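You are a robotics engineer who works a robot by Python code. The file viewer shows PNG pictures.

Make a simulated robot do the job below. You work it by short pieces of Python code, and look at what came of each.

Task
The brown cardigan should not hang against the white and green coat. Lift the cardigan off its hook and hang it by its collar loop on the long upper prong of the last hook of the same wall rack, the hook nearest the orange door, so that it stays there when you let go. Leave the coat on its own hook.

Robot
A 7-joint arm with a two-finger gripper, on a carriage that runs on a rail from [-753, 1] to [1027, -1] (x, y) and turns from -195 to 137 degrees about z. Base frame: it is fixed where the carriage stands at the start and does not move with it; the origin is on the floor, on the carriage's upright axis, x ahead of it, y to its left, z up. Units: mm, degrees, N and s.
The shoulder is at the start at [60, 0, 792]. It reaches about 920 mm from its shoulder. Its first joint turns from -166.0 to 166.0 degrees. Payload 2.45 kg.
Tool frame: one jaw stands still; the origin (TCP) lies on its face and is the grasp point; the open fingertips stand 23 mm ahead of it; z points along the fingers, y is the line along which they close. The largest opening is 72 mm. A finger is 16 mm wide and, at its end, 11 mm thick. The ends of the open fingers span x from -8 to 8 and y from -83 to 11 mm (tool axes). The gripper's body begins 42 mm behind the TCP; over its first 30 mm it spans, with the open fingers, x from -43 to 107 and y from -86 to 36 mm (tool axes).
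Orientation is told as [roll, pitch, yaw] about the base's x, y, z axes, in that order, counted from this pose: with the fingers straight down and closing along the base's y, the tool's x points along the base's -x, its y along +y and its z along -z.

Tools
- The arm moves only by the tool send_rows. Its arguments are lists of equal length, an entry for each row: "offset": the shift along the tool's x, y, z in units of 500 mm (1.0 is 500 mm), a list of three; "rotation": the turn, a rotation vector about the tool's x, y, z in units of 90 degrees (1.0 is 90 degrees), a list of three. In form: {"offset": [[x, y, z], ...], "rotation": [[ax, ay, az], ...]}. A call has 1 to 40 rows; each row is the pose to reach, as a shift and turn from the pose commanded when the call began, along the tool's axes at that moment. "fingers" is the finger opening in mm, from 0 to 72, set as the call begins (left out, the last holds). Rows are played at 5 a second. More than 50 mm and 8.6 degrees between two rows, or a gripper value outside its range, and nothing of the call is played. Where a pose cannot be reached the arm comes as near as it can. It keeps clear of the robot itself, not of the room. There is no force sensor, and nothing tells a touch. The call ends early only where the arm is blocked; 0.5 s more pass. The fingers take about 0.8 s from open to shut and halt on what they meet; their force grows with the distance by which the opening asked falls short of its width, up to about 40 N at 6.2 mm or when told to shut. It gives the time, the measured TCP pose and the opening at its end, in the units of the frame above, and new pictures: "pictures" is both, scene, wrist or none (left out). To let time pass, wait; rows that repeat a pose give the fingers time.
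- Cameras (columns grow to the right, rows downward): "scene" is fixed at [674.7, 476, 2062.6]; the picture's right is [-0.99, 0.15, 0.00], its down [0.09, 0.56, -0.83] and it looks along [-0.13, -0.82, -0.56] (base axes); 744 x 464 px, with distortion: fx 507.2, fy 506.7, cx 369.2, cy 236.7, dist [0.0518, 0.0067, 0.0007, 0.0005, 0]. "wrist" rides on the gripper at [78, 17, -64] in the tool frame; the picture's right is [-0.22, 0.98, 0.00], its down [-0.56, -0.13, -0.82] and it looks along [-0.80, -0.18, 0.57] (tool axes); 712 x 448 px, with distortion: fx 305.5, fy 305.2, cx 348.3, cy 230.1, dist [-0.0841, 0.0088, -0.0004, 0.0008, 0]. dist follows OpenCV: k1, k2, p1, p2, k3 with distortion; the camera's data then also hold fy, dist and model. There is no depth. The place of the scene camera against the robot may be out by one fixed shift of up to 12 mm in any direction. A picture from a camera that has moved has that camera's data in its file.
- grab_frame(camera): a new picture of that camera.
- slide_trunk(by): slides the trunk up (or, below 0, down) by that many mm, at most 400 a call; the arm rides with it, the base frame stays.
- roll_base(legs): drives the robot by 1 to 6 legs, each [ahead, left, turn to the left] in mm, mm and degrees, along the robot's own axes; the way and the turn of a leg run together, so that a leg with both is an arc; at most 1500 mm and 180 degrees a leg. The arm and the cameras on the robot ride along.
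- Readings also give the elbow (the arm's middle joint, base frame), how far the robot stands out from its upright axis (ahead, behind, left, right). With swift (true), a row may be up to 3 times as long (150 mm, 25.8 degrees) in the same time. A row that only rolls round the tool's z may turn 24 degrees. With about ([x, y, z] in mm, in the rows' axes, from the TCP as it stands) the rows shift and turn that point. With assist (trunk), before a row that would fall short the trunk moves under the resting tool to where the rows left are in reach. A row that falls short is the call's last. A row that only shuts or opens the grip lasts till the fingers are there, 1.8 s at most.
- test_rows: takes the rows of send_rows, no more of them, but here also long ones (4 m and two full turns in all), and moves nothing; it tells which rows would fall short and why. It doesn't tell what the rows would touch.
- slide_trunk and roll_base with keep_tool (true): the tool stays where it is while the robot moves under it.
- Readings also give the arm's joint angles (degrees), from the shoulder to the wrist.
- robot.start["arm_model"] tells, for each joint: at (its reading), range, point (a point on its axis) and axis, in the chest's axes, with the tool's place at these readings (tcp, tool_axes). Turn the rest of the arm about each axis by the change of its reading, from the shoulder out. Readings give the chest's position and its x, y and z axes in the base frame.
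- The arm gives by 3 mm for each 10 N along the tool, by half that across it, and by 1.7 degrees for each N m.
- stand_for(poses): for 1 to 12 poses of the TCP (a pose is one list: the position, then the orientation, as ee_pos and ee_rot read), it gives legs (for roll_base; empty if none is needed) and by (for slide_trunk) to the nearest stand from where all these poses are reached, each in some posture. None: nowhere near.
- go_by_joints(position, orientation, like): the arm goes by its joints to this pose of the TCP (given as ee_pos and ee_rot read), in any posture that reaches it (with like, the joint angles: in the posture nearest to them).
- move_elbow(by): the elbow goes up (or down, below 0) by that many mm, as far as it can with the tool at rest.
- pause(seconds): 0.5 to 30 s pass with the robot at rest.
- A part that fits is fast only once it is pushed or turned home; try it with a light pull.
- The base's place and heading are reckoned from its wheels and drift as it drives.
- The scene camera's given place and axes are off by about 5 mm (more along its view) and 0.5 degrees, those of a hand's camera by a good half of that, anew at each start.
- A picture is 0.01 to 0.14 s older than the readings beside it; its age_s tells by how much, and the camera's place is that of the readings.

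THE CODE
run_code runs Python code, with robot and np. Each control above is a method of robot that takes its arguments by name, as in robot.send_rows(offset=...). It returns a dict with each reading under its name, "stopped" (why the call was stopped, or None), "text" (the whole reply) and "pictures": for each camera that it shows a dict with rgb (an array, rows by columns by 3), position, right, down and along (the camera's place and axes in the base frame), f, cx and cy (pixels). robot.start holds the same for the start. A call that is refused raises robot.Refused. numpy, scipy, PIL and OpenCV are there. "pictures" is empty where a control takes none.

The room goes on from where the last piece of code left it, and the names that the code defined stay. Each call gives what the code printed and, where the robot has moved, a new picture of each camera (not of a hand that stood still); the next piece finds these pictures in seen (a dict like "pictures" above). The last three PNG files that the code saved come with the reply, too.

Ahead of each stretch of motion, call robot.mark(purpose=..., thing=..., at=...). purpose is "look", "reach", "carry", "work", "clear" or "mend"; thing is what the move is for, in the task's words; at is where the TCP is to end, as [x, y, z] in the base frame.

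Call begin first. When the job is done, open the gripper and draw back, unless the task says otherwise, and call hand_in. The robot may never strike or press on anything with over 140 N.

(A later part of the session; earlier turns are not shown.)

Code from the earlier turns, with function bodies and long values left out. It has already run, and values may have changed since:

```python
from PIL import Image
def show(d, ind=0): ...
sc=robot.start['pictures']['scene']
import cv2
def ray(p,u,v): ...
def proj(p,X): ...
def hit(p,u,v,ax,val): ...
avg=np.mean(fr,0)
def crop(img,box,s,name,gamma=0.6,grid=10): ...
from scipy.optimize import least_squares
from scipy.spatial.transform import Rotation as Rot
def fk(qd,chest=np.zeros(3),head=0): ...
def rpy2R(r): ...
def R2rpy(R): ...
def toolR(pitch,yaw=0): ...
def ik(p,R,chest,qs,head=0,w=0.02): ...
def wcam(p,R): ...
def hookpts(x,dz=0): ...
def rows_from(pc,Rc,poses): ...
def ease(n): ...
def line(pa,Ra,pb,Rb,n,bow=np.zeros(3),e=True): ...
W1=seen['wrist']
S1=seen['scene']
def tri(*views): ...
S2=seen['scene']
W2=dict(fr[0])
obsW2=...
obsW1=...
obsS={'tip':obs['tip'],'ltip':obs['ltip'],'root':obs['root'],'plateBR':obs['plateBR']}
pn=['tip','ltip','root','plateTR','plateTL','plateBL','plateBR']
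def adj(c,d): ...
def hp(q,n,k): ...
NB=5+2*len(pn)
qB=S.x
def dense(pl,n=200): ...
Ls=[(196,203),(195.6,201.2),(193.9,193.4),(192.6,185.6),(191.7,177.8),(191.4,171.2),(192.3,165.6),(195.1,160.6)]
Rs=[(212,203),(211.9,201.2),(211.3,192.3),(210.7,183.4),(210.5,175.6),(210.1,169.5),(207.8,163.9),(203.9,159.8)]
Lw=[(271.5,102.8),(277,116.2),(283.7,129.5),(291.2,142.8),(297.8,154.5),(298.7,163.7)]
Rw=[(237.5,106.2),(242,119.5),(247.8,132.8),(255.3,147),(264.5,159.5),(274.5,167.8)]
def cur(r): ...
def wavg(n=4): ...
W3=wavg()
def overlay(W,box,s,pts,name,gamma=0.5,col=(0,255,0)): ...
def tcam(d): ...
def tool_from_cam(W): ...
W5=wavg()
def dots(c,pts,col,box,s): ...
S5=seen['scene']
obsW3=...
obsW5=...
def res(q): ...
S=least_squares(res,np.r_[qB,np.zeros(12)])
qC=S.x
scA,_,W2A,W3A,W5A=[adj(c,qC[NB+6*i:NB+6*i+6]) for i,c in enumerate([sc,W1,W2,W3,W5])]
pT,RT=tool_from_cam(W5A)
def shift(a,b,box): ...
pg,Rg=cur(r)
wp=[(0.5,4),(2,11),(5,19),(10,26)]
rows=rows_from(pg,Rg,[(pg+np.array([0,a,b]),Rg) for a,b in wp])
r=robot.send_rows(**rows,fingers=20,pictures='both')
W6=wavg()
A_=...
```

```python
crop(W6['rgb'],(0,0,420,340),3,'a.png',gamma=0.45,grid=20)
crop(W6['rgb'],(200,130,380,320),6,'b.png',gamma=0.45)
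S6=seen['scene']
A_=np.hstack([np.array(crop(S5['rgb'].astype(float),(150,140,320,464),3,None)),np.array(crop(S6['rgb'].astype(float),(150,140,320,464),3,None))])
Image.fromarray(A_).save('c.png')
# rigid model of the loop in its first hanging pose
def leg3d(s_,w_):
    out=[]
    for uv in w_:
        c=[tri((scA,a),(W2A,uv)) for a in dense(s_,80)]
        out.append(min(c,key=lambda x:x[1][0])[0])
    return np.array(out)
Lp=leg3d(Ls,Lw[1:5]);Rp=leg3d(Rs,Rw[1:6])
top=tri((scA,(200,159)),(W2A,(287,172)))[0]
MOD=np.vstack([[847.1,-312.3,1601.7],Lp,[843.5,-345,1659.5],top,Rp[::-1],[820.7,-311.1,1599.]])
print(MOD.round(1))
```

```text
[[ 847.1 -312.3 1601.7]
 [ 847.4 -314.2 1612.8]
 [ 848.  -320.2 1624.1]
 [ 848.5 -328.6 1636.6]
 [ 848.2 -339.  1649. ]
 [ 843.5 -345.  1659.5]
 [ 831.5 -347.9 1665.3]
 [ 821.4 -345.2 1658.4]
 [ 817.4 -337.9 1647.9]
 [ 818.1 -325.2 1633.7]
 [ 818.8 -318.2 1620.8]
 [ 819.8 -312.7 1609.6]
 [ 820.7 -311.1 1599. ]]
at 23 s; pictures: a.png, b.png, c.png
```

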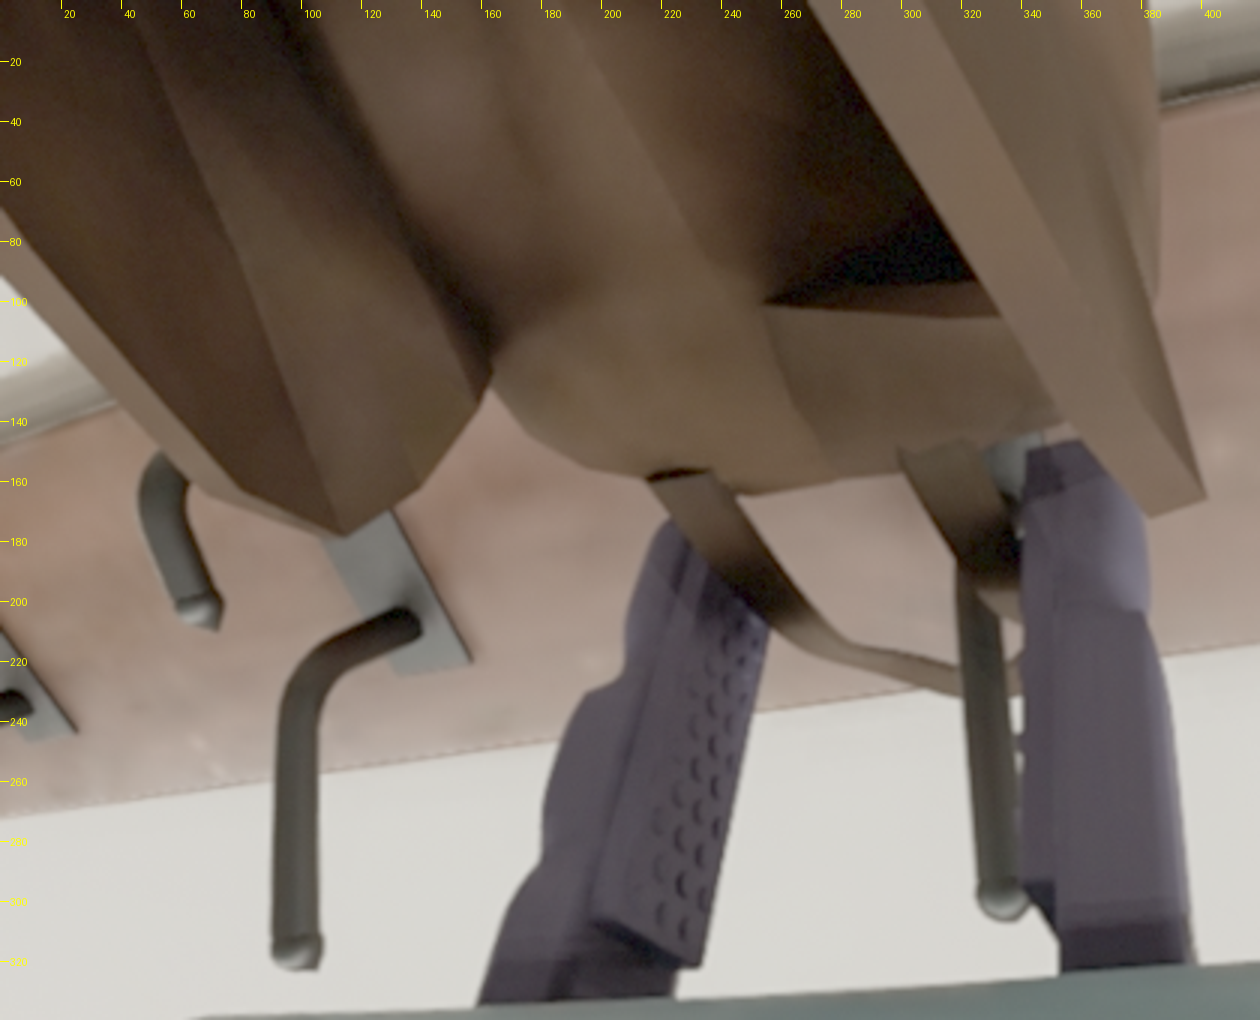

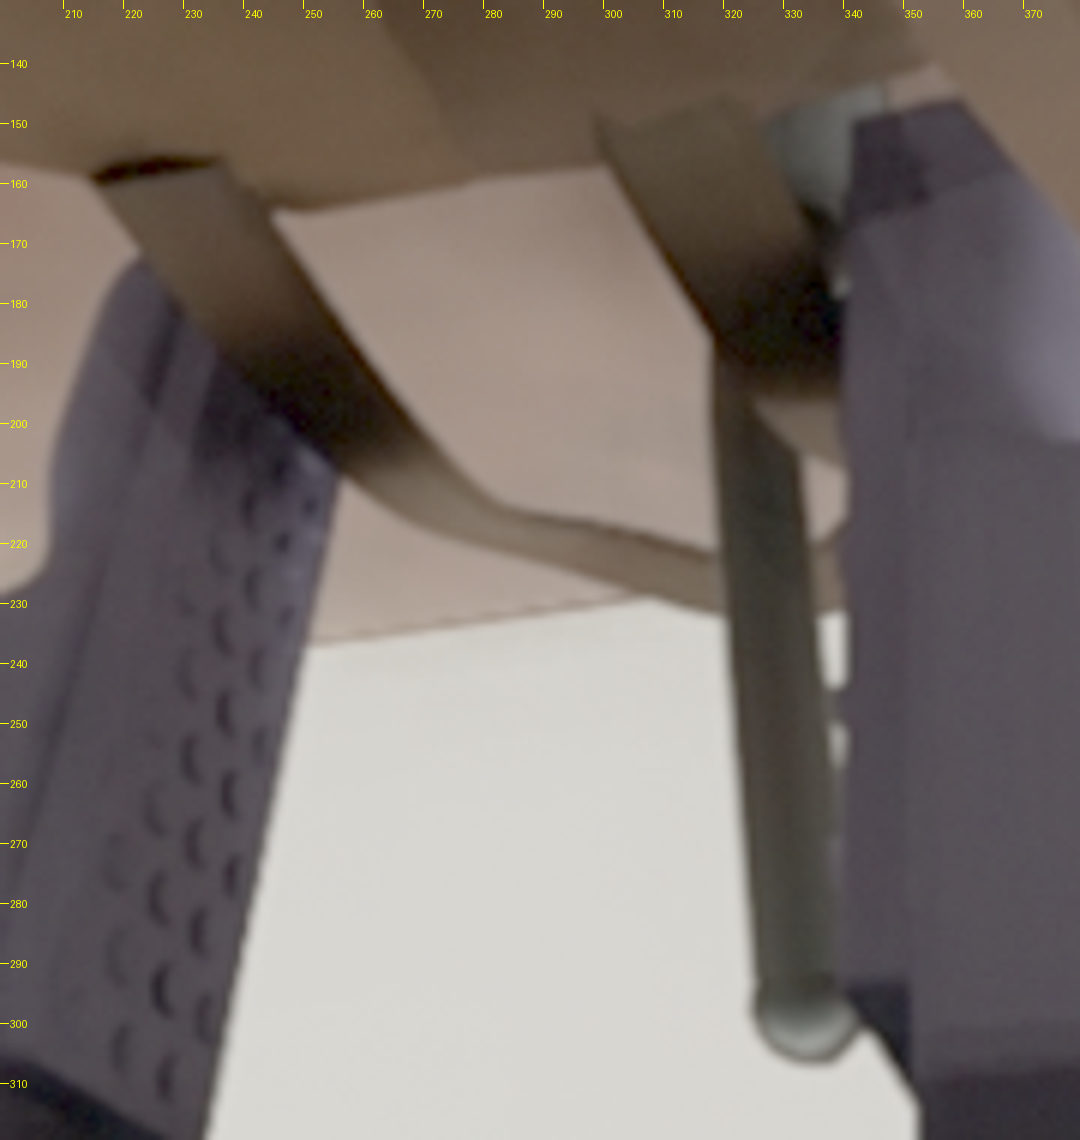

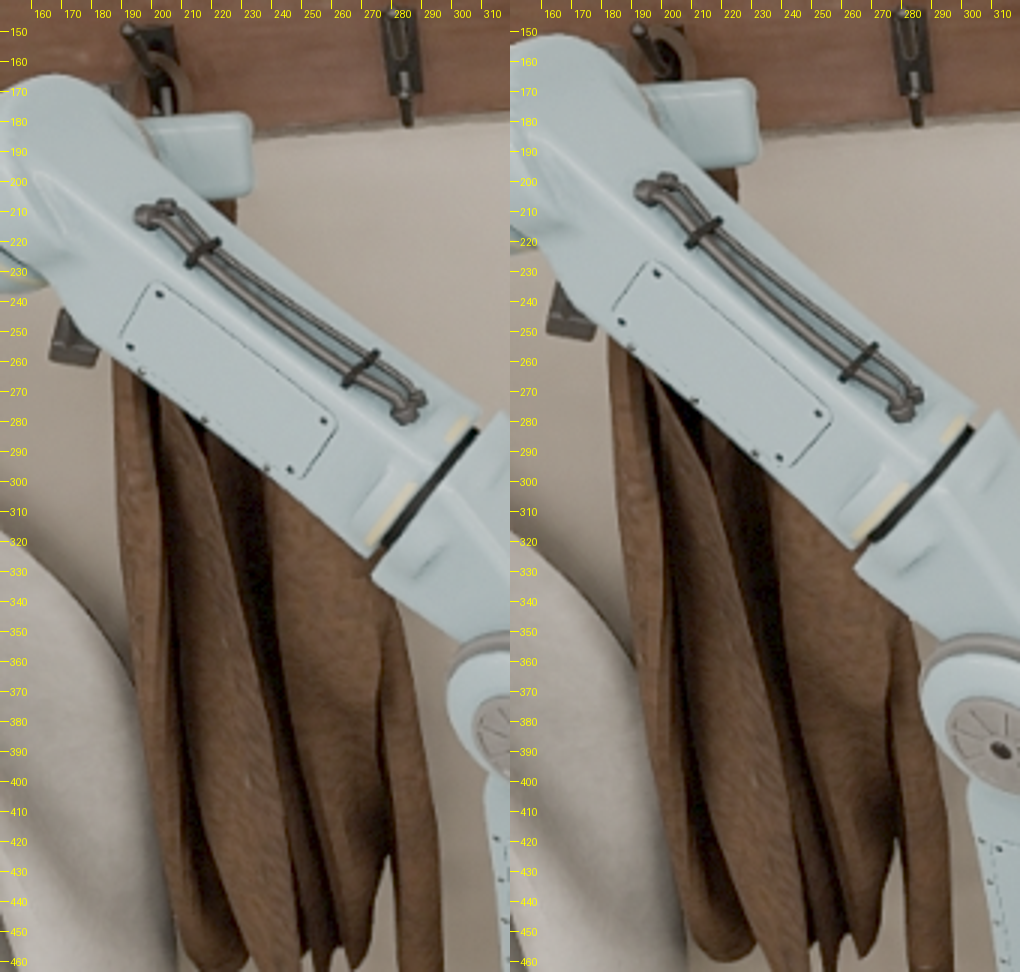

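```python
FE=np.array([[820.7,-311.1,1599.],[847.1,-312.3,1601.7],[836.7,-311.2,1584.1],[800.3,-290.2,1588.7],[869.7,-265.6,1582.5],top])
C0=np.array([833.4,-319.5,1623.])
def xf(X,t): return (X-C0)@Rot.from_rotvec(np.radians(t[3:])).as_matrix().T+C0+t[:3]
def fitloop(W,uvs,curve=(),extra=(),t0=np.zeros(6),wts=(1,1,0.7,0.5,0.25,1)):
    def f(t):
        X=xf(FE,t);r_=[]
        for x,uv,w in zip(X,uvs,wts):
            if uv is not None: r_+=list((proj(W,x)[0]-uv)*w)
        pl=dense(proj(W,xf(MOD,t)),600)
        for uv in curve: r_.append(np.linalg.norm(pl-uv,axis=1).min()*0.7)
        for c,uv,w in extra: r_+=list((proj(c,X[5])[0]-uv)*w)
        return r_
    S=least_squares(f,t0,diff_step=None,x_scale=1.0);return S.x,np.array(S.fun)
def report(W,t):
    pT,RT=tool_from_cam(W)
    print(' t',t.round(1));print(' top',xf(top,t).round(1),'tool',((xf(top,t)-pT)@RT).round(1),' grip pt',xf(C0,t).round(1),'tool',((xf(C0,t)-pT)@RT).round(1),'foot',xf(FE[:2].mean(0),t).round(1))
t5,e=fitloop(W5A,[(230.5,142.5),(313,134),(262,84),(119,139),(370,61),(331,248)],curve=[(256,195),(273,218),(300,237)]);print(e.round(1));report(W5A,t5)
W6A=adj(W6,qC[NB+24:NB+30])
print(proj(W6A,[hp(qC,'tip',3),hp(qC,'tip',4),hp(qC,'ltip',4)]).round(1))
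t6,e=fitloop(W6A,[(225.5,157.5),(313,147.5),(254,100),(115,179),(393,169),(329,227)],curve=[(255,196),(273,213),(300,221.5)],t0=np.array([0,10,26,15,0,0.]));print(e.round(1));report(W6A,t6)
print(proj(scA,xf(top,t6)))
overlay(W6A,(90,80,420,320),4,np.vstack([xf(MOD,t6),xf(FE,t6),[hp(qC,'ltip',3)]]),'a.png')
S6a=dict(scA);S6a['rgb']=S6['rgb'].astype(float)
overlay(S6a,(175,135,235,185),14,xf(MOD,t6),'b.png')
```

```text
[ 1.1  0.3  0.4  2.   0.8 -1.2 -1.1  1.1 -1.2 -2.  -1.4 -1.5  0.1  0.1
  0.2]
 t [-0.4 -1.9 -1.9  0.8 -0.6  2. ]
 top [ 831.7 -350.5 1662.9] tool [-52.8 -20.6  23.2]  grip pt [ 833.  -321.4 1621.1] tool [ -2.6 -19.4  14.8] foot [ 833.5 -313.3 1598.6]
[[328.7 298.8]
 [ 95.4 315.9]
 [ 63.3 202.8]]
[ 1.8  0.1 -0.4  0.4  1.  -1.  -1.6  1.  -1.1 -0.5 -0.5 -0.7  0.8  0.3
  0.2]
 t [ 0.9  9.4 23.3 14.  -0.1  0.6]
 top [ 832.7 -347.9 1680.4] tool [-49.8 -20.7  33.9]  grip pt [ 834.3 -310.1 1646.3] tool [ -2.8 -19.3  14.4] foot [ 834.7 -297.  1626.2]
[[197.71161895 151.06228228]]
at 23 s; pictures: a.png, b.png
```

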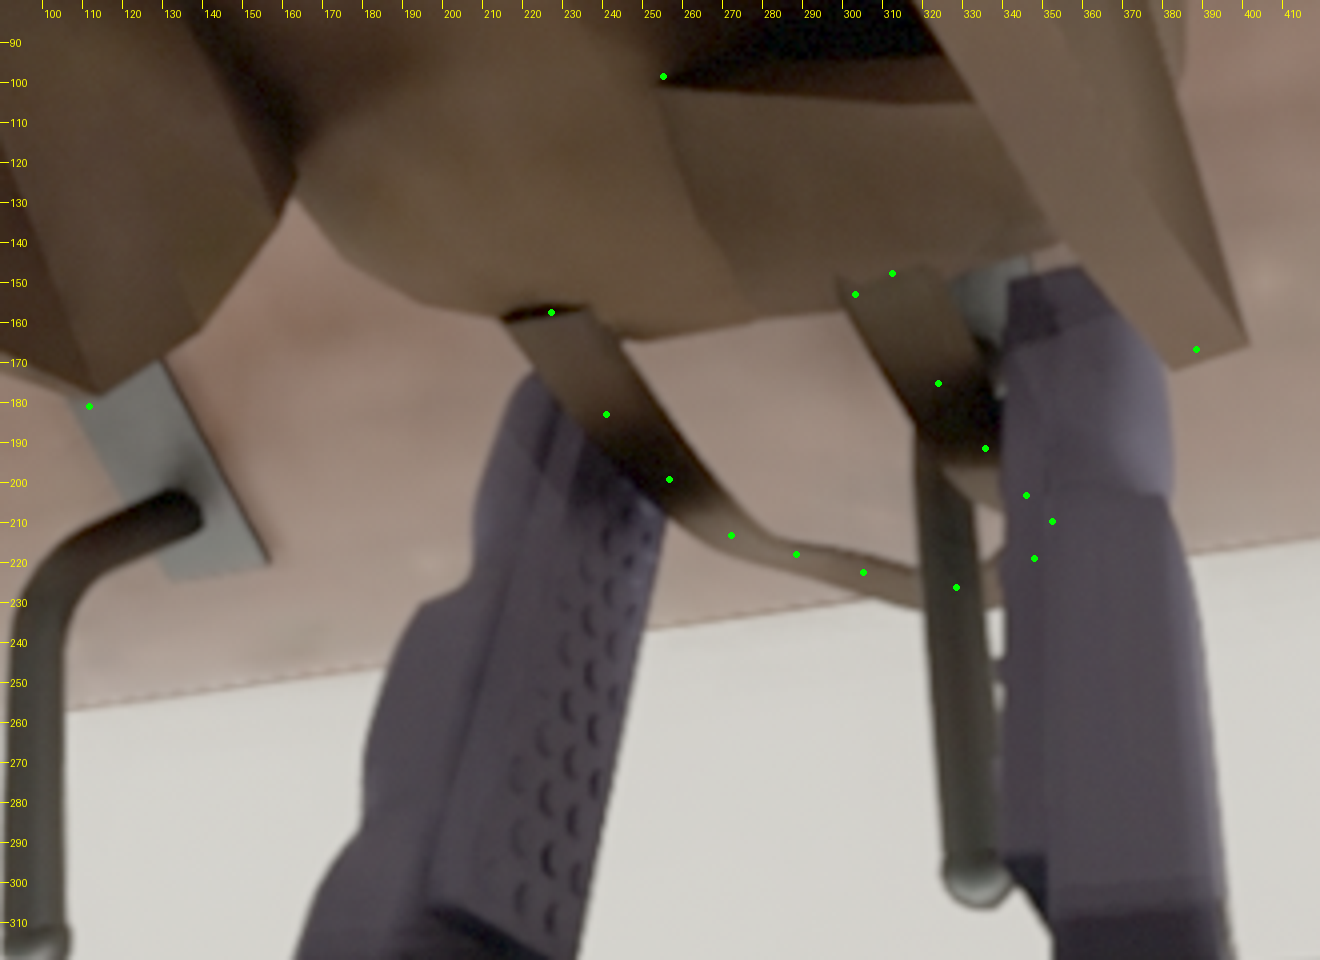

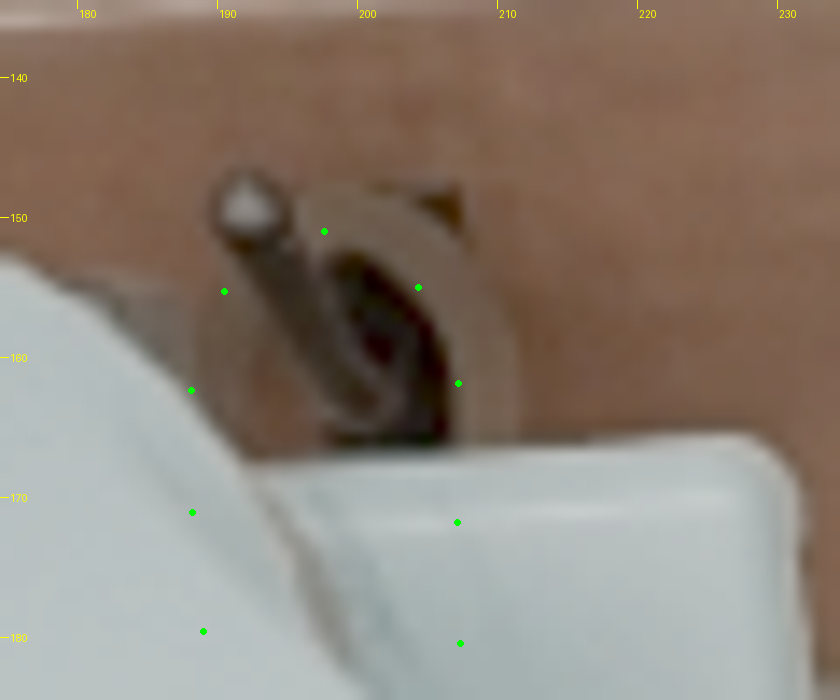

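```python
pc,Rc=cur(r)
wp=[(4,5),(12,16),(23,29),(35,40),(48,45),(60,47),(69,47),(74,47)]
rows=rows_from(pc,Rc,[(pc+np.array([0,a,b]),Rc) for a,b in wp])
r=robot.send_rows(**rows,pictures='both'); print(r['text'])
W7=wavg()
A_=np.hstack([np.array(crop(W6['rgb'],(170,60,420,340),3,None,gamma=0.45,grid=20)),np.array(crop(W7['rgb'],(170,60,420,340),3,None,gamma=0.45,grid=20))])
Image.fromarray(A_).save('a.png')
```

```text
time: 24.9
ee_pos: [855.3, -230.0, 1699.8]
ee_rot: [0.1, -64.9, -89.9]
finger_gap: 36.5
joint angles: [4.0, 0.8, -14.5, 37.6, -103.2, 123.2, -5.9]
elbow: [693.3, -13.1, 1500.5]
joints allow a turn about the tool's z of: [170.0, -160.0]
trunk travel left (down, up): [-577.0, 13.0]
robot x, y, heading: [594.1, 3.0, 0.6]
stands out: [649.0, 1554.0, 226.0, 255.0]
chest position: [589.7, -0.9, 1094.2]
chest axes: [[1.0, 0.0093, -0.0001], [-0.0093, 1.0, 0.0001], [0.0001, -0.0001, 1.0]]
at 25 s; pictures: scene, wrist, a.png
```

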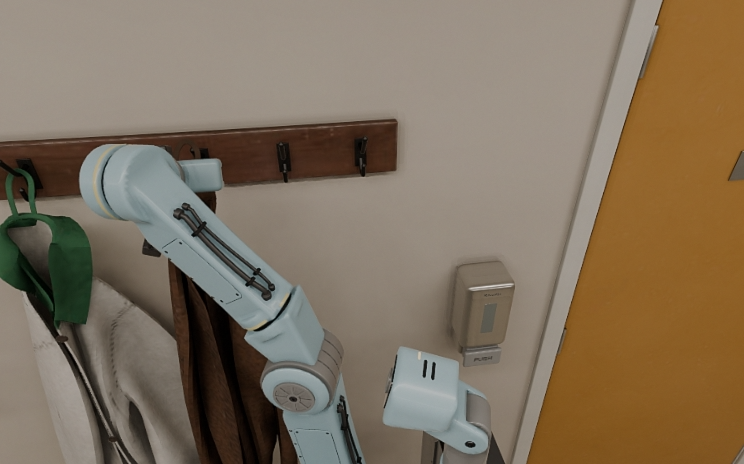

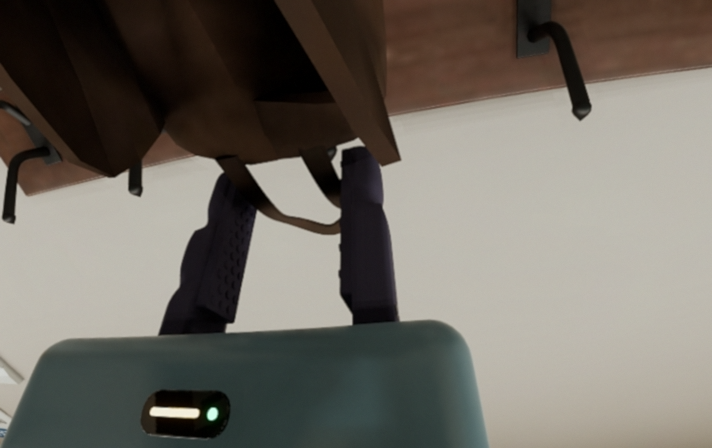

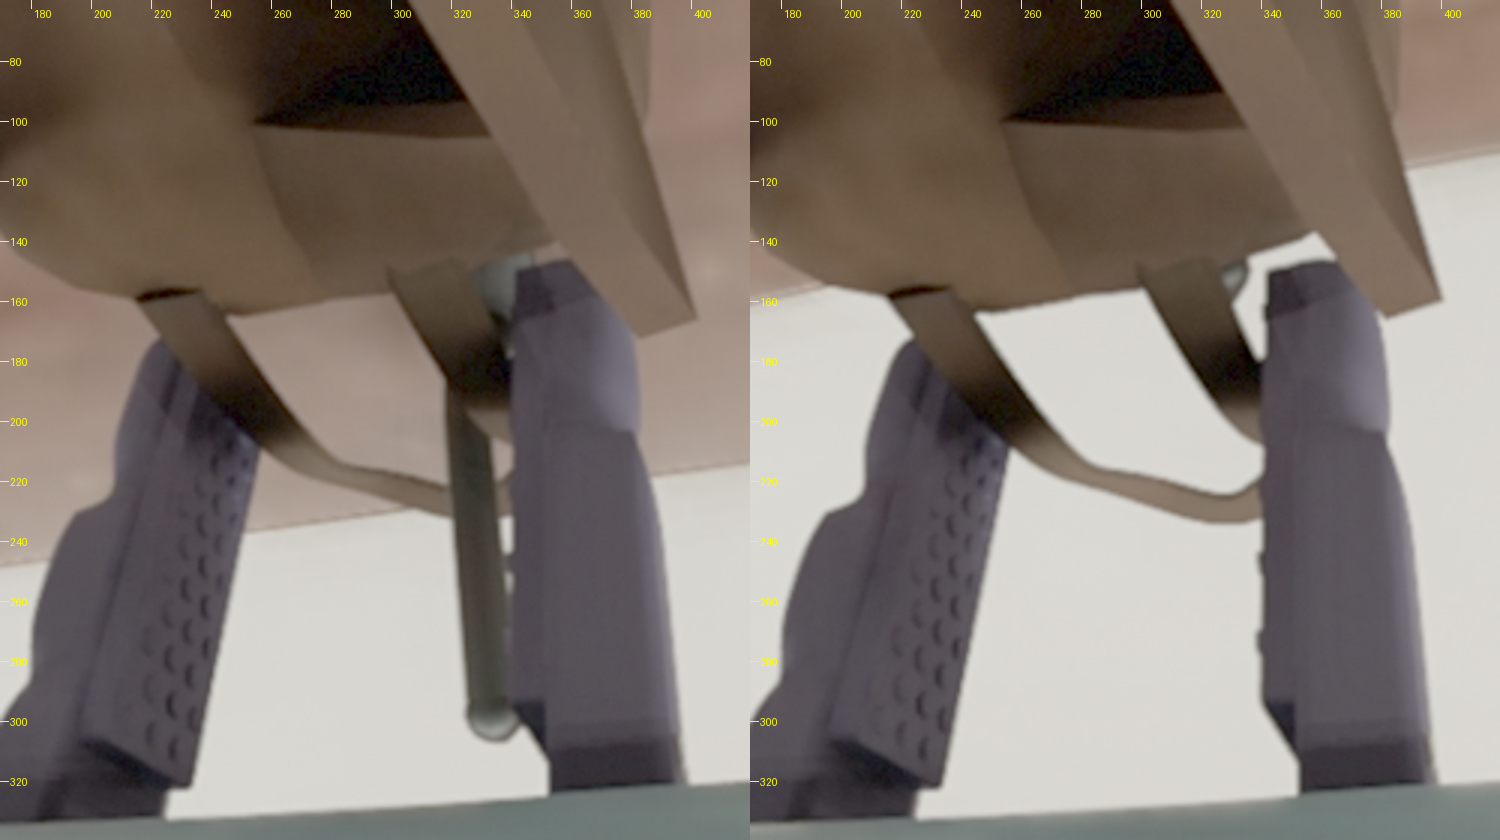

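```python
robot.mark(purpose='carry',thing='brown cardigan',at=[575,-230,1700])
r=robot.roll_base(legs=[[-281,0,0]]); print(r['text'])
W8=wavg()
A_=np.hstack([np.array(crop(W7['rgb'],(170,60,420,340),3,None,gamma=0.45,grid=20)),np.array(crop(W8['rgb'],(170,60,420,340),3,None,gamma=0.45,grid=20))])
Image.fromarray(A_).save('a.png')
```

```text
time: 27.1
ee_pos: [579.7, -227.8, 1700.1]
ee_rot: [0.3, -64.9, -90.2]
finger_gap: 36.5
joint angles: [3.9, 0.6, -14.4, 37.9, -103.3, 123.1, -5.6]
elbow: [415.0, -9.6, 1499.1]
trunk travel left (down, up): [-577.0, 13.0]
robot x, y, heading: [312.9, 2.4, 0.5]
stands out: [925.0, 1277.0, 226.0, 255.0]
chest position: [313.6, -0.9, 1094.7]
chest axes: [[1.0, 0.0092, 0.0001], [-0.0092, 1.0, 0.0002], [-0.0001, -0.0002, 1.0]]
at 27 s; pictures: scene, wrist, a.png
```

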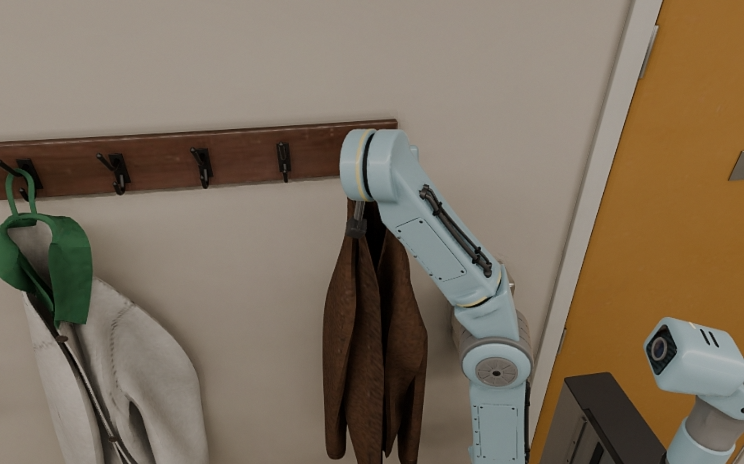

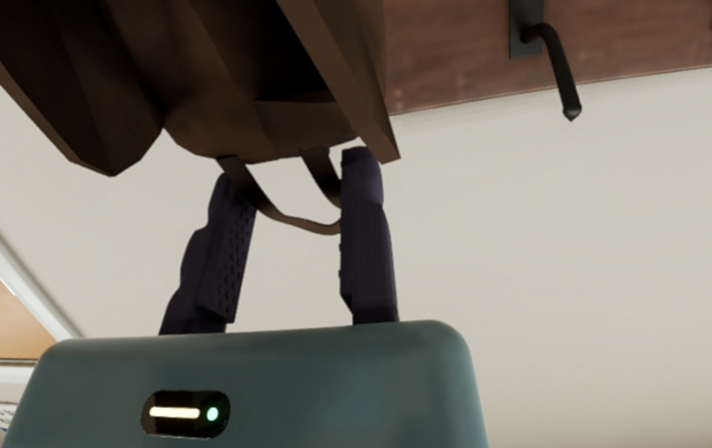

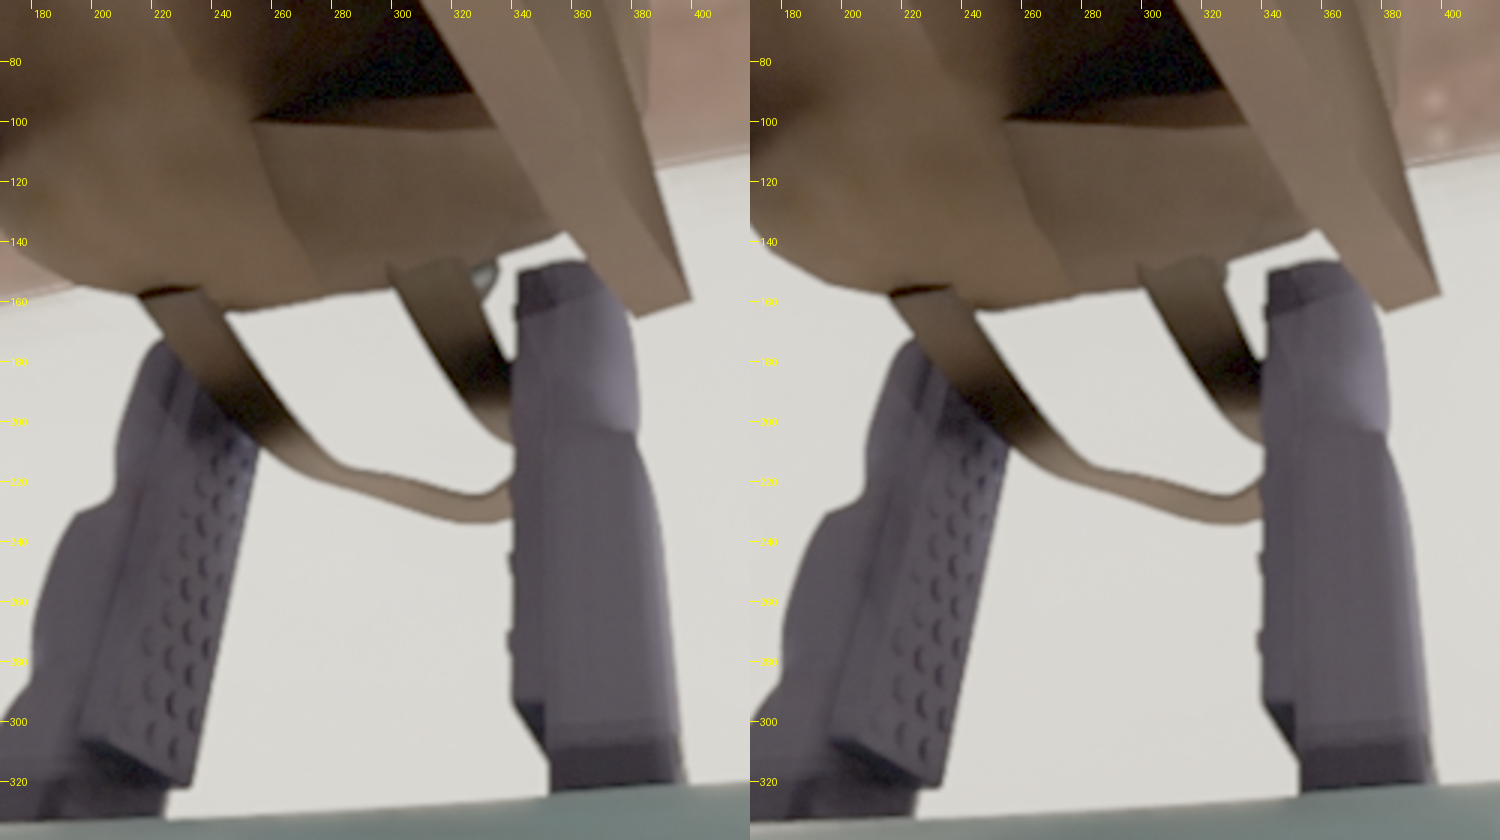

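```python
A_=np.hstack([np.array(crop(W7['rgb'],(495,0,605,130),7,None,gamma=0.5)),np.array(crop(W8['rgb'],(495,0,605,130),7,None,gamma=0.5))])
Image.fromarray(A_).save('a.png')
W7A=adj(W7,qC[NB+24:NB+30]);W8A=adj(W8,qC[NB+24:NB+30])
print(proj(W7A,[hp(qC,'tip',2),hp(qC,'plateTR',2),hp(qC,'tip',3),hp(qC,'tip',5)]).round(1))
print(proj(W8A,[hp(qC,'tip',4),hp(qC,'plateTR',4),hp(qC,'tip',5)]).round(1))
t8,e=fitloop(W8A,[(226,156.5),(313,146.5),(254,99.5),(115,176),(392,161),(329,229)],curve=[(255,196),(273,213),(300,223)],t0=np.array([-275,84,71,13,0,0.]));print(e.round(1));report(W8A,t8)
```

```text
[[577.4 109.5]
 [513.4  58.2]
 [326.  150.8]
 [  7.8 217.7]]
[[569.7 111.3]
 [507.7  59.8]
 [320.5 152.7]]
[ 1.6  0.2 -0.4  0.7  1.4 -1.5 -1.5  1.1 -1.2 -0.7 -0.5 -1.   0.7  0.7
  0.2]
 t [-274.4   84.1   71.2   12.8   -0.3    0.6]
 top [ 557.2 -272.5 1729.1] tool [-50.3 -20.9  33.1]  grip pt [ 559.  -235.4 1694.2] tool [ -2.9 -19.4  14.4] foot [ 559.5 -222.8 1673.8]
at 27 s; pictures: a.png
```

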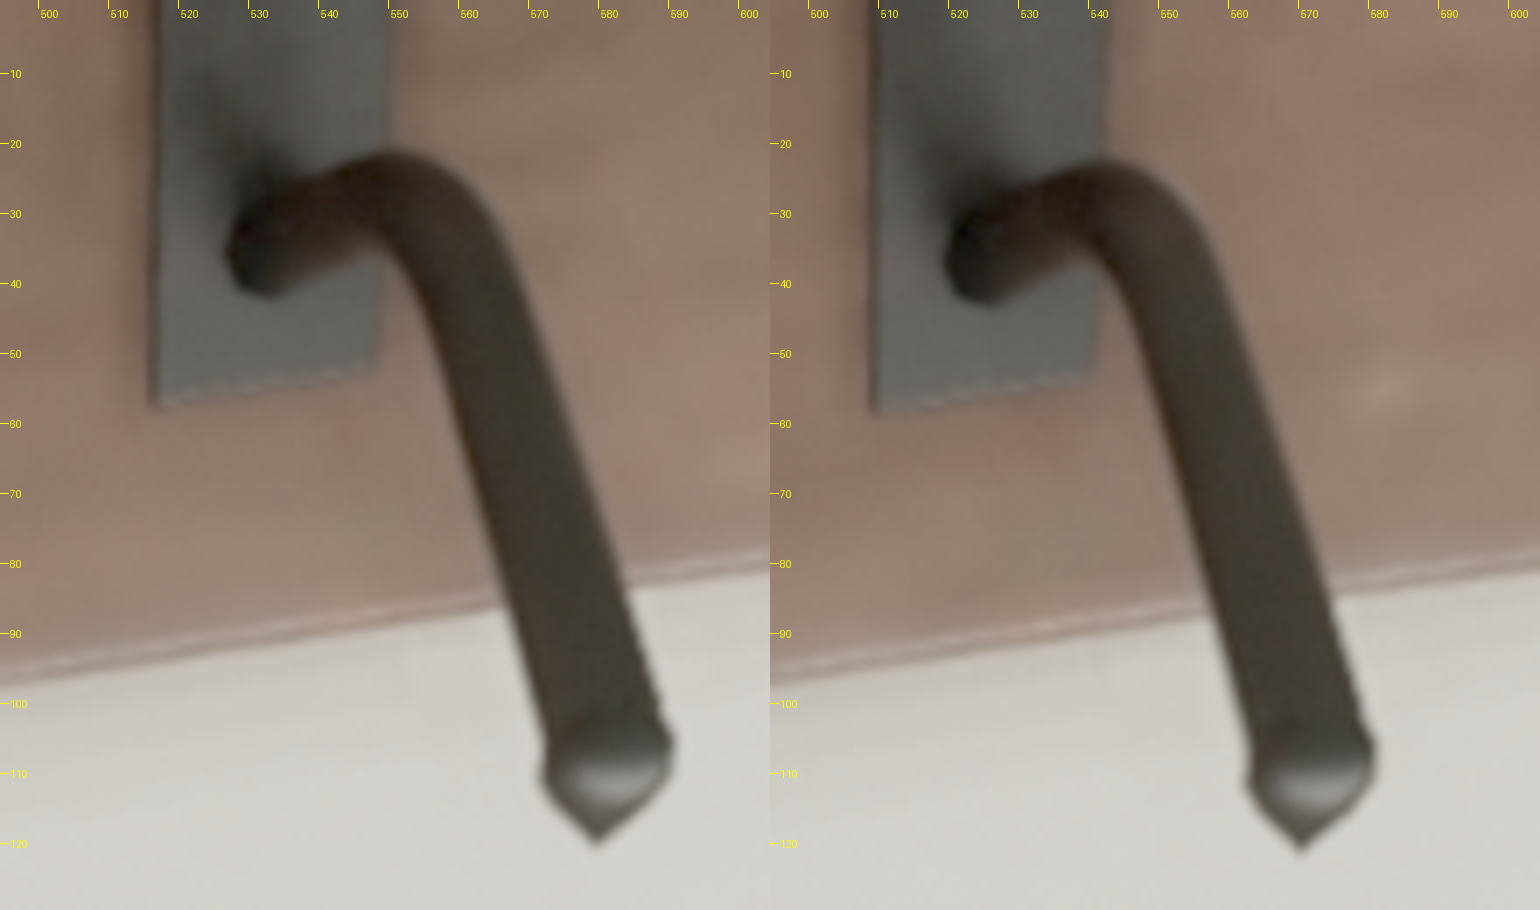

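```python
pc,Rc=cur(r)
o0=np.array([85.3,73])
wp=[(-1.5,79,73),(-3.5,68,73),(-4.5,55,71),(-4.5,43,64),(-4.5,32,53),(-4.5,23,41),(-4.5,15,29),(-4.5,9,17),(-4.5,5,8),(-4.5,2.5,2)]
poses=[(pc+np.array([dx,a-o0[0],b-o0[1]]),Rc) for dx,a,b in wp]
robot.mark(purpose='carry',thing='brown cardigan',at=poses[-1][0].round(0).tolist())
r=robot.send_rows(**rows_from(pc,Rc,poses),pictures='both'); print(r['text'])
W9=wavg()
A_=np.hstack([np.array(crop(W5['rgb'],(170,60,420,340),3,None,gamma=0.45,grid=20)),np.array(crop(W9['rgb'],(170,60,420,340),3,None,gamma=0.45,grid=20))])
Image.fromarray(A_).save('a.png')
crop(r['pictures']['scene']['rgb'].astype(float),(320,110,420,210),9,'b.png')
```

```text
time: 29.5
ee_pos: [574.7, -311.9, 1631.8]
ee_rot: [-0.7, -65.5, -89.1]
finger_gap: 36.5
joint angles: [10.6, -6.7, -20.5, 64.1, -83.0, 94.7, 18.1]
elbow: [359.2, -8.9, 1502.3]
joints allow a turn about the tool's z of: [150.0, -190.0]
trunk travel left (down, up): [-577.0, 13.0]
robot x, y, heading: [312.4, 2.4, 0.5]
stands out: [926.0, 1277.0, 226.0, 339.0]
chest position: [313.2, -0.9, 1094.8]
chest axes: [[1.0, 0.0092, -0.0001], [-0.0092, 1.0, 0.0002], [0.0001, -0.0002, 1.0]]
at 29 s; pictures: scene, wrist, a.png, b.png
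```

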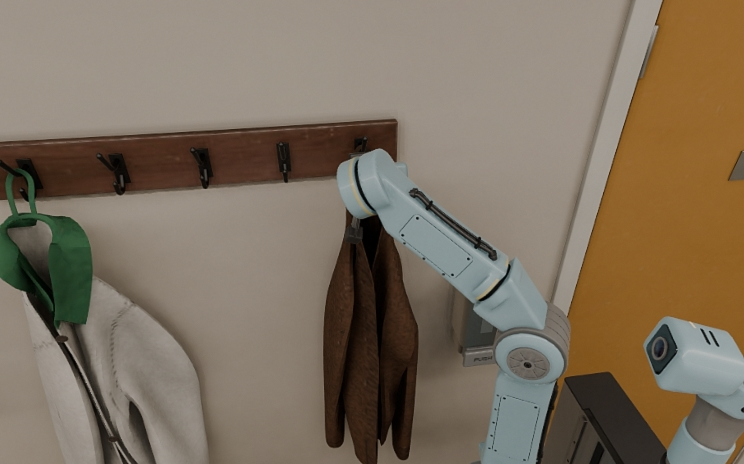

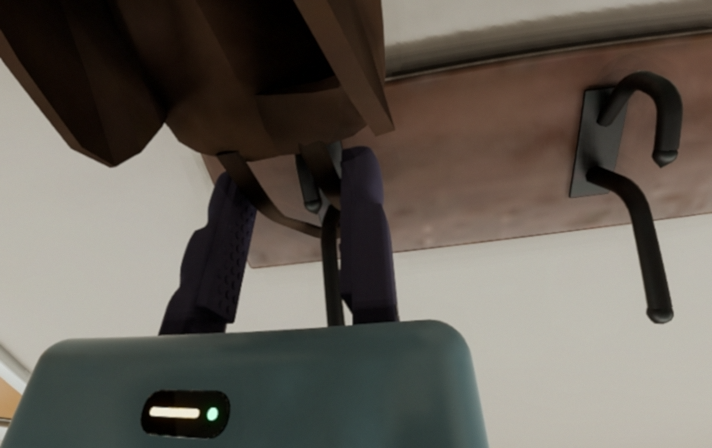

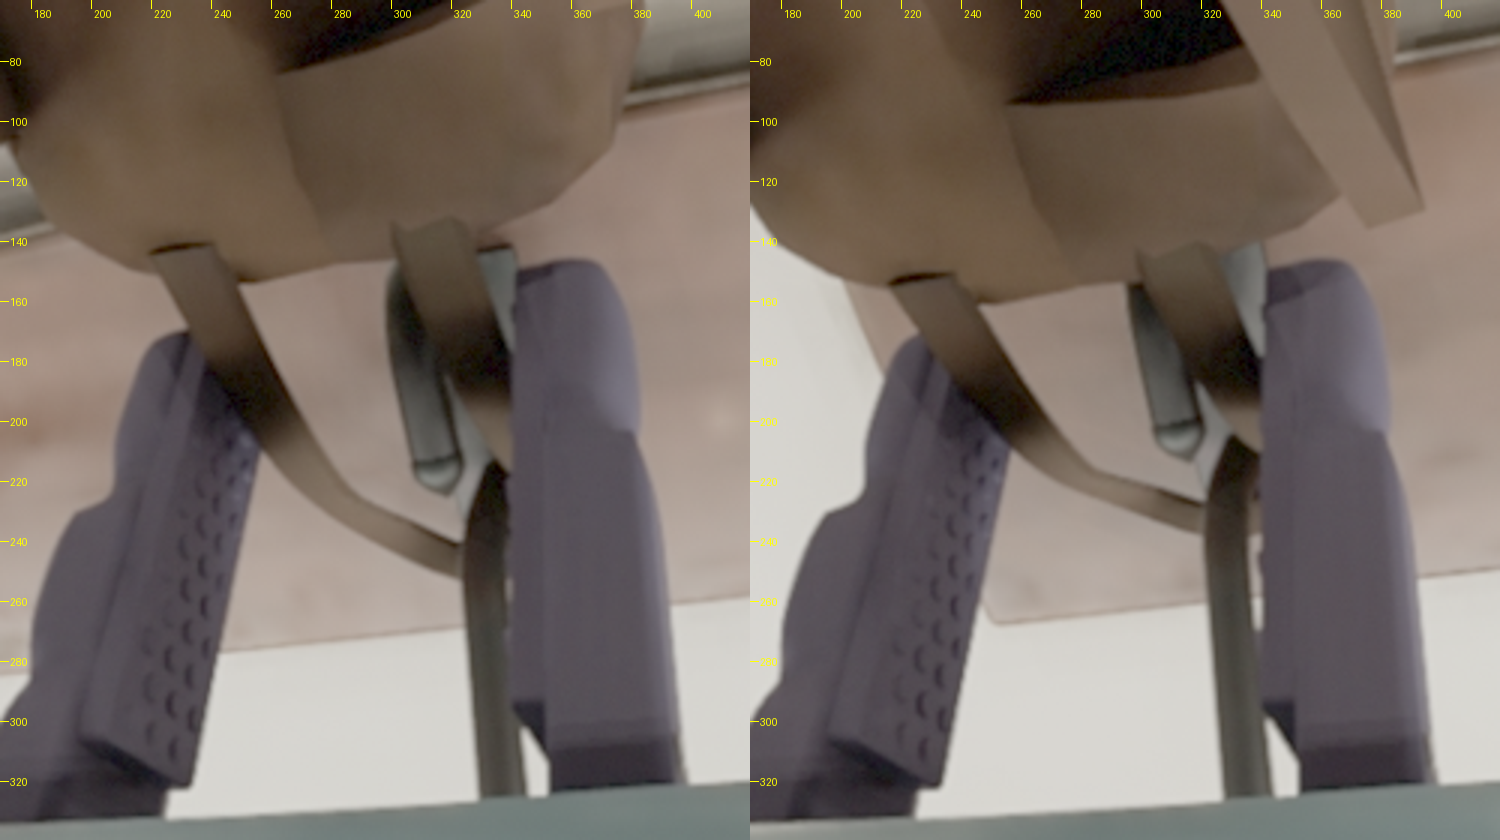

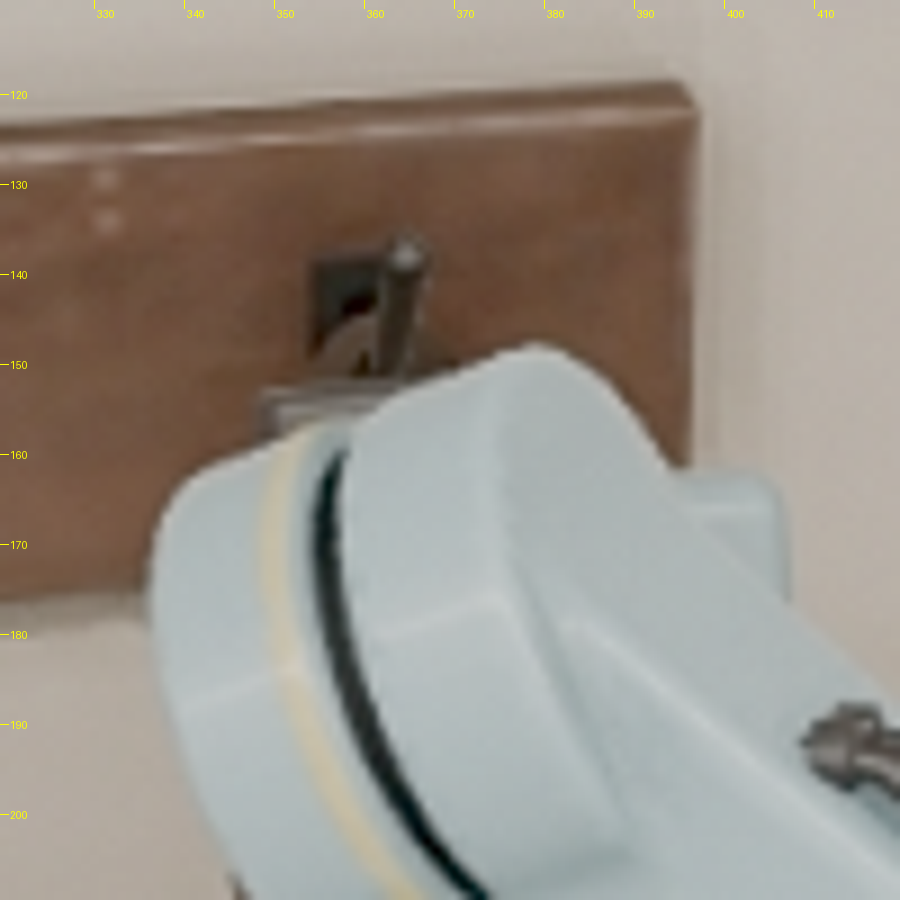

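```python
pc,Rc=cur(r)
end=np.array([625.,-170,1650])
robot.mark(purpose='clear',thing='brown cardigan',at=end.tolist())
r=robot.send_rows(offset=[[0,2.5/500,0]],rotation=[[0,0,0]],fingers=62,pictures='wrist'); print(r['text'])
crop(r['pictures']['wrist']['rgb'].astype(float),(130,60,420,340),3,'a.png',gamma=0.45,grid=20)
if r['finger_gap']>55:
    pc,Rc=cur(r)
    wp=[(1.5,8,4),(3,22,11),(5,42,18),(12,66,22),(23,92,23),(35,116,22),(44,133,20),(49,141,19)]
    poses=[(pc+np.array(w,float),Rc) for w in wp]
    r=robot.send_rows(**rows_from(pc,Rc,poses),pictures='both'); print(r['text'])
    W10=wavg()
    crop(W10['rgb'],(160,0,400,260),4,'b.png',gamma=0.5,grid=20)
    crop(r['pictures']['scene']['rgb'].astype(float),(320,110,420,230),8,'c.png')
```

```text
time: 30.2
ee_pos: [576.2, -311.7, 1628.9]
ee_rot: [0.6, -65.1, -90.3]
finger_gap: 61.6
joint angles: [10.5, -6.6, -20.6, 64.4, -82.5, 94.6, 18.9]
elbow: [359.9, -10.6, 1502.4]
joints allow a turn about the tool's z of: [150.0, -190.0]
trunk travel left (down, up): [-577.0, 13.0]
robot x, y, heading: [312.2, -2.2, 0.7]
stands out: [926.0, 1277.0, 227.0, 339.0]
chest position: [313.1, -0.7, 1094.6]
chest axes: [[1.0, 0.0092, 0.0], [-0.0092, 1.0, 0.0], [0.0, 0.0, 1.0]]
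time: 32.8
ee_pos: [626.1, -169.9, 1645.8]
ee_rot: [0.6, -65.1, -90.3]
finger_gap: 61.6
joint angles: [6.9, -3.6, 4.4, 57.3, -114.2, 128.9, 9.8]
elbow: [385.3, 3.1, 1502.5]
joints allow a turn about the tool's z of: [160.0, -180.0]
trunk travel left (down, up): [-577.0, 13.0]
robot x, y, heading: [312.2, -2.2, 0.7]
stands out: [926.0, 1277.0, 227.0, 218.0]
chest position: [313.2, -0.7, 1094.7]
chest axes: [[1.0, 0.0092, -0.0001], [-0.0092, 1.0, 0.0], [0.0001, 0.0, 1.0]]
at 33 s; pictures: scene, wrist, a.png, b.png, c.png
```

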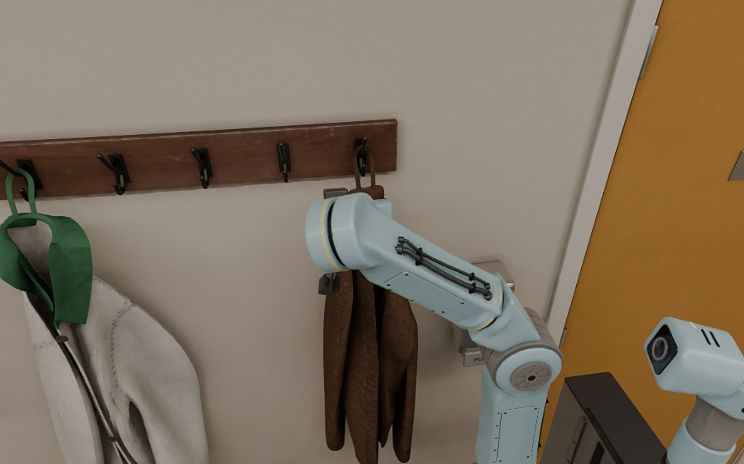

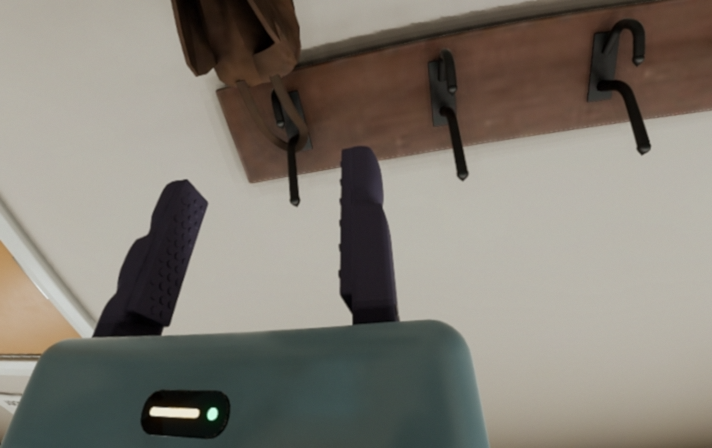

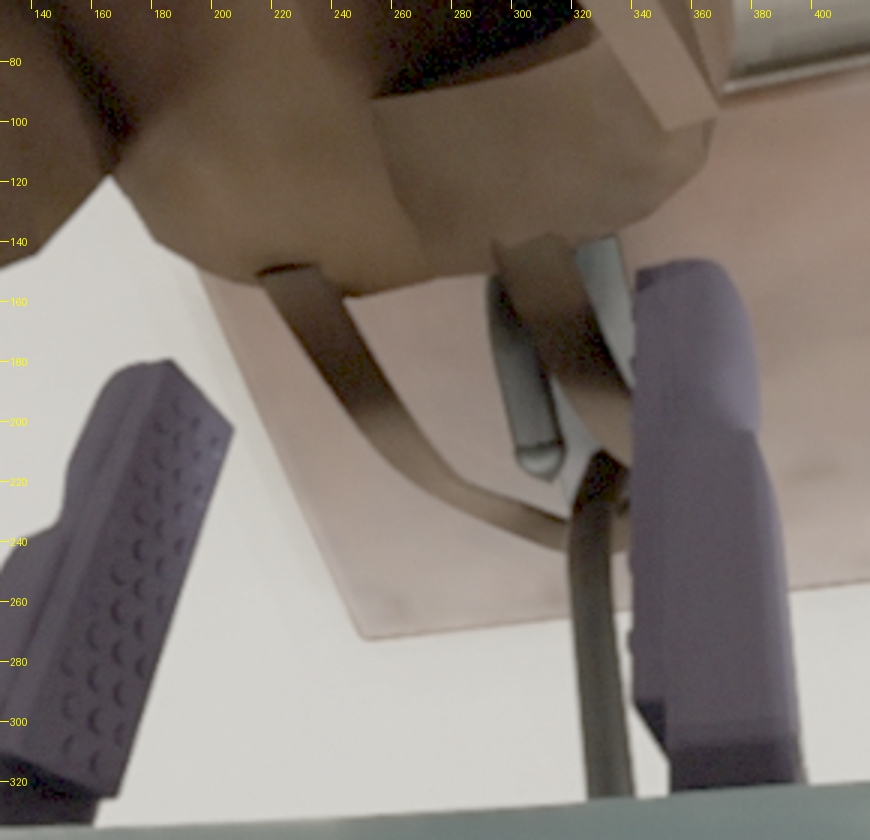

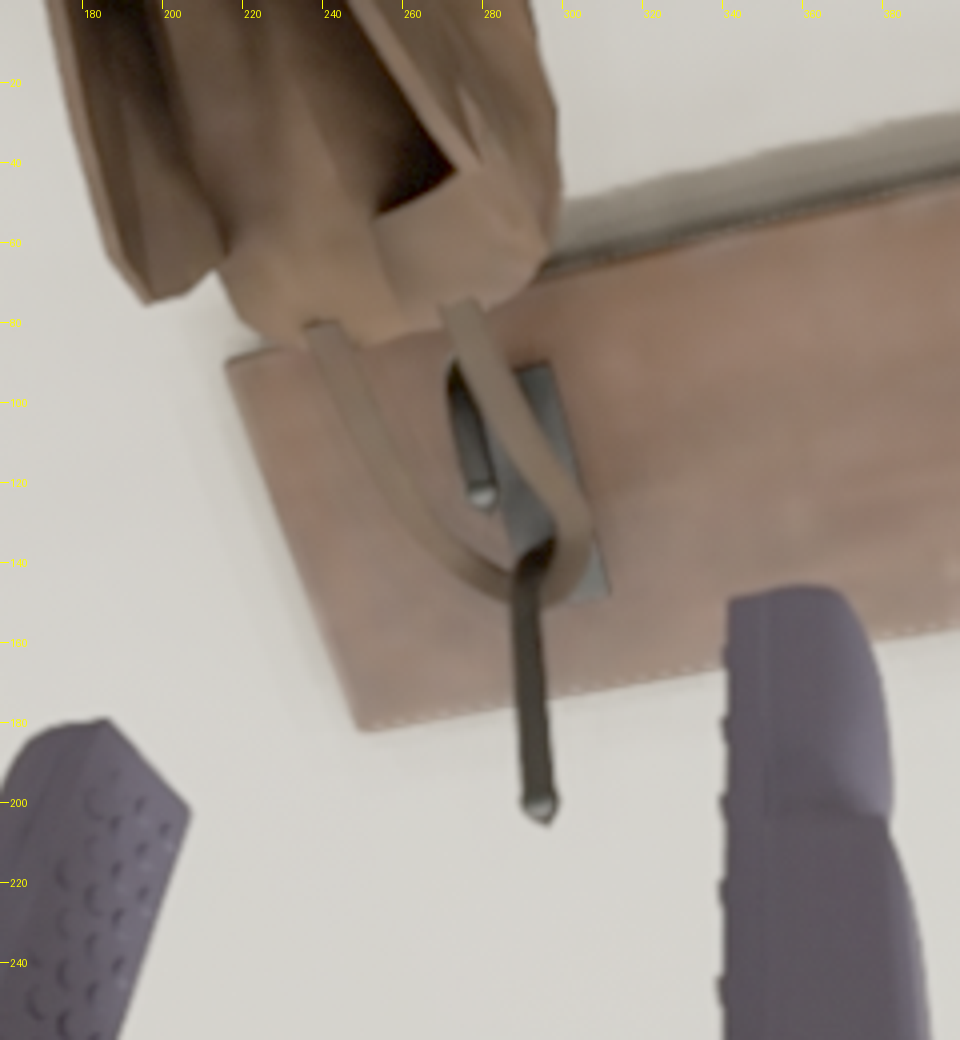

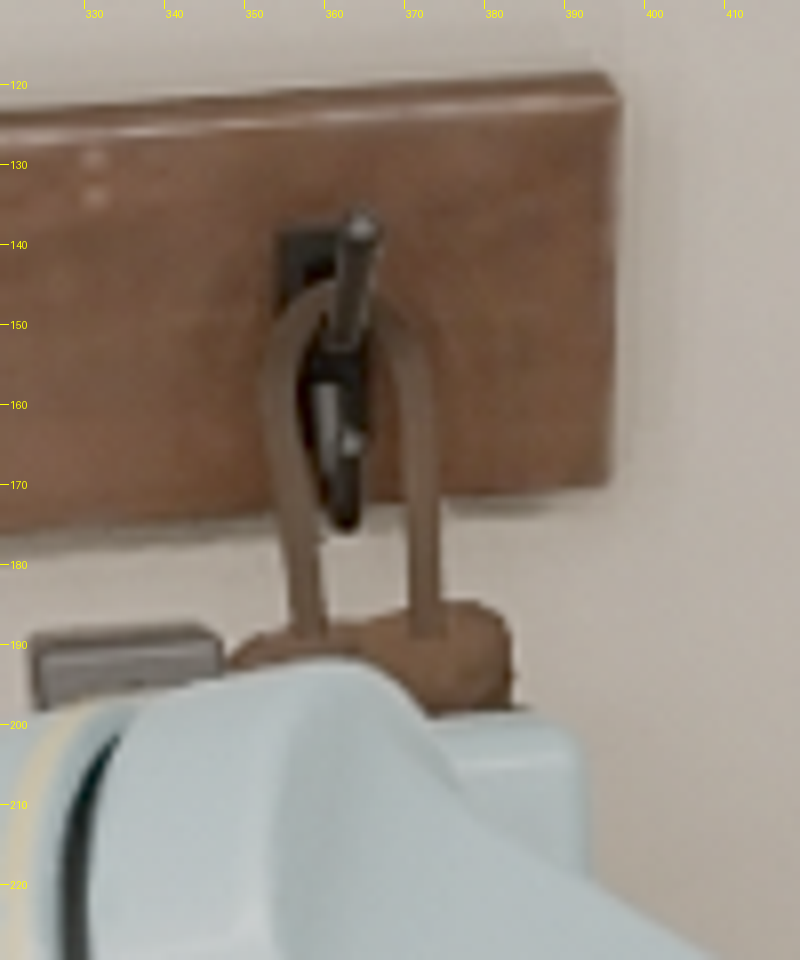

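```python
import time
Sa=r['pictures']['scene']['rgb']
time.sleep(2)
g=robot.grab_frame(camera='scene');Sb=g['pictures']['scene']['rgb']
Wb=robot.grab_frame(camera='wrist')['pictures']['wrist']['rgb']
print('hem',shift(Sa,Sb,(315,380,425,464)),'loop',shift(W10['rgb'],Wb,(200,30,320,170)))
print('coat collar',shift(avg,Sb,(0,160,100,330)),'coat body',shift(avg,Sb,(30,330,170,464)))
```

```text
hem [ 0.   -0.02] loop [-0. -0.]
coat collar [0.08 0.03] coat body [-0.1  -0.09]
at 33 s; pictures: none, as the robot has not moved
```

Request:
hand_in()

```text
Handed in.
```

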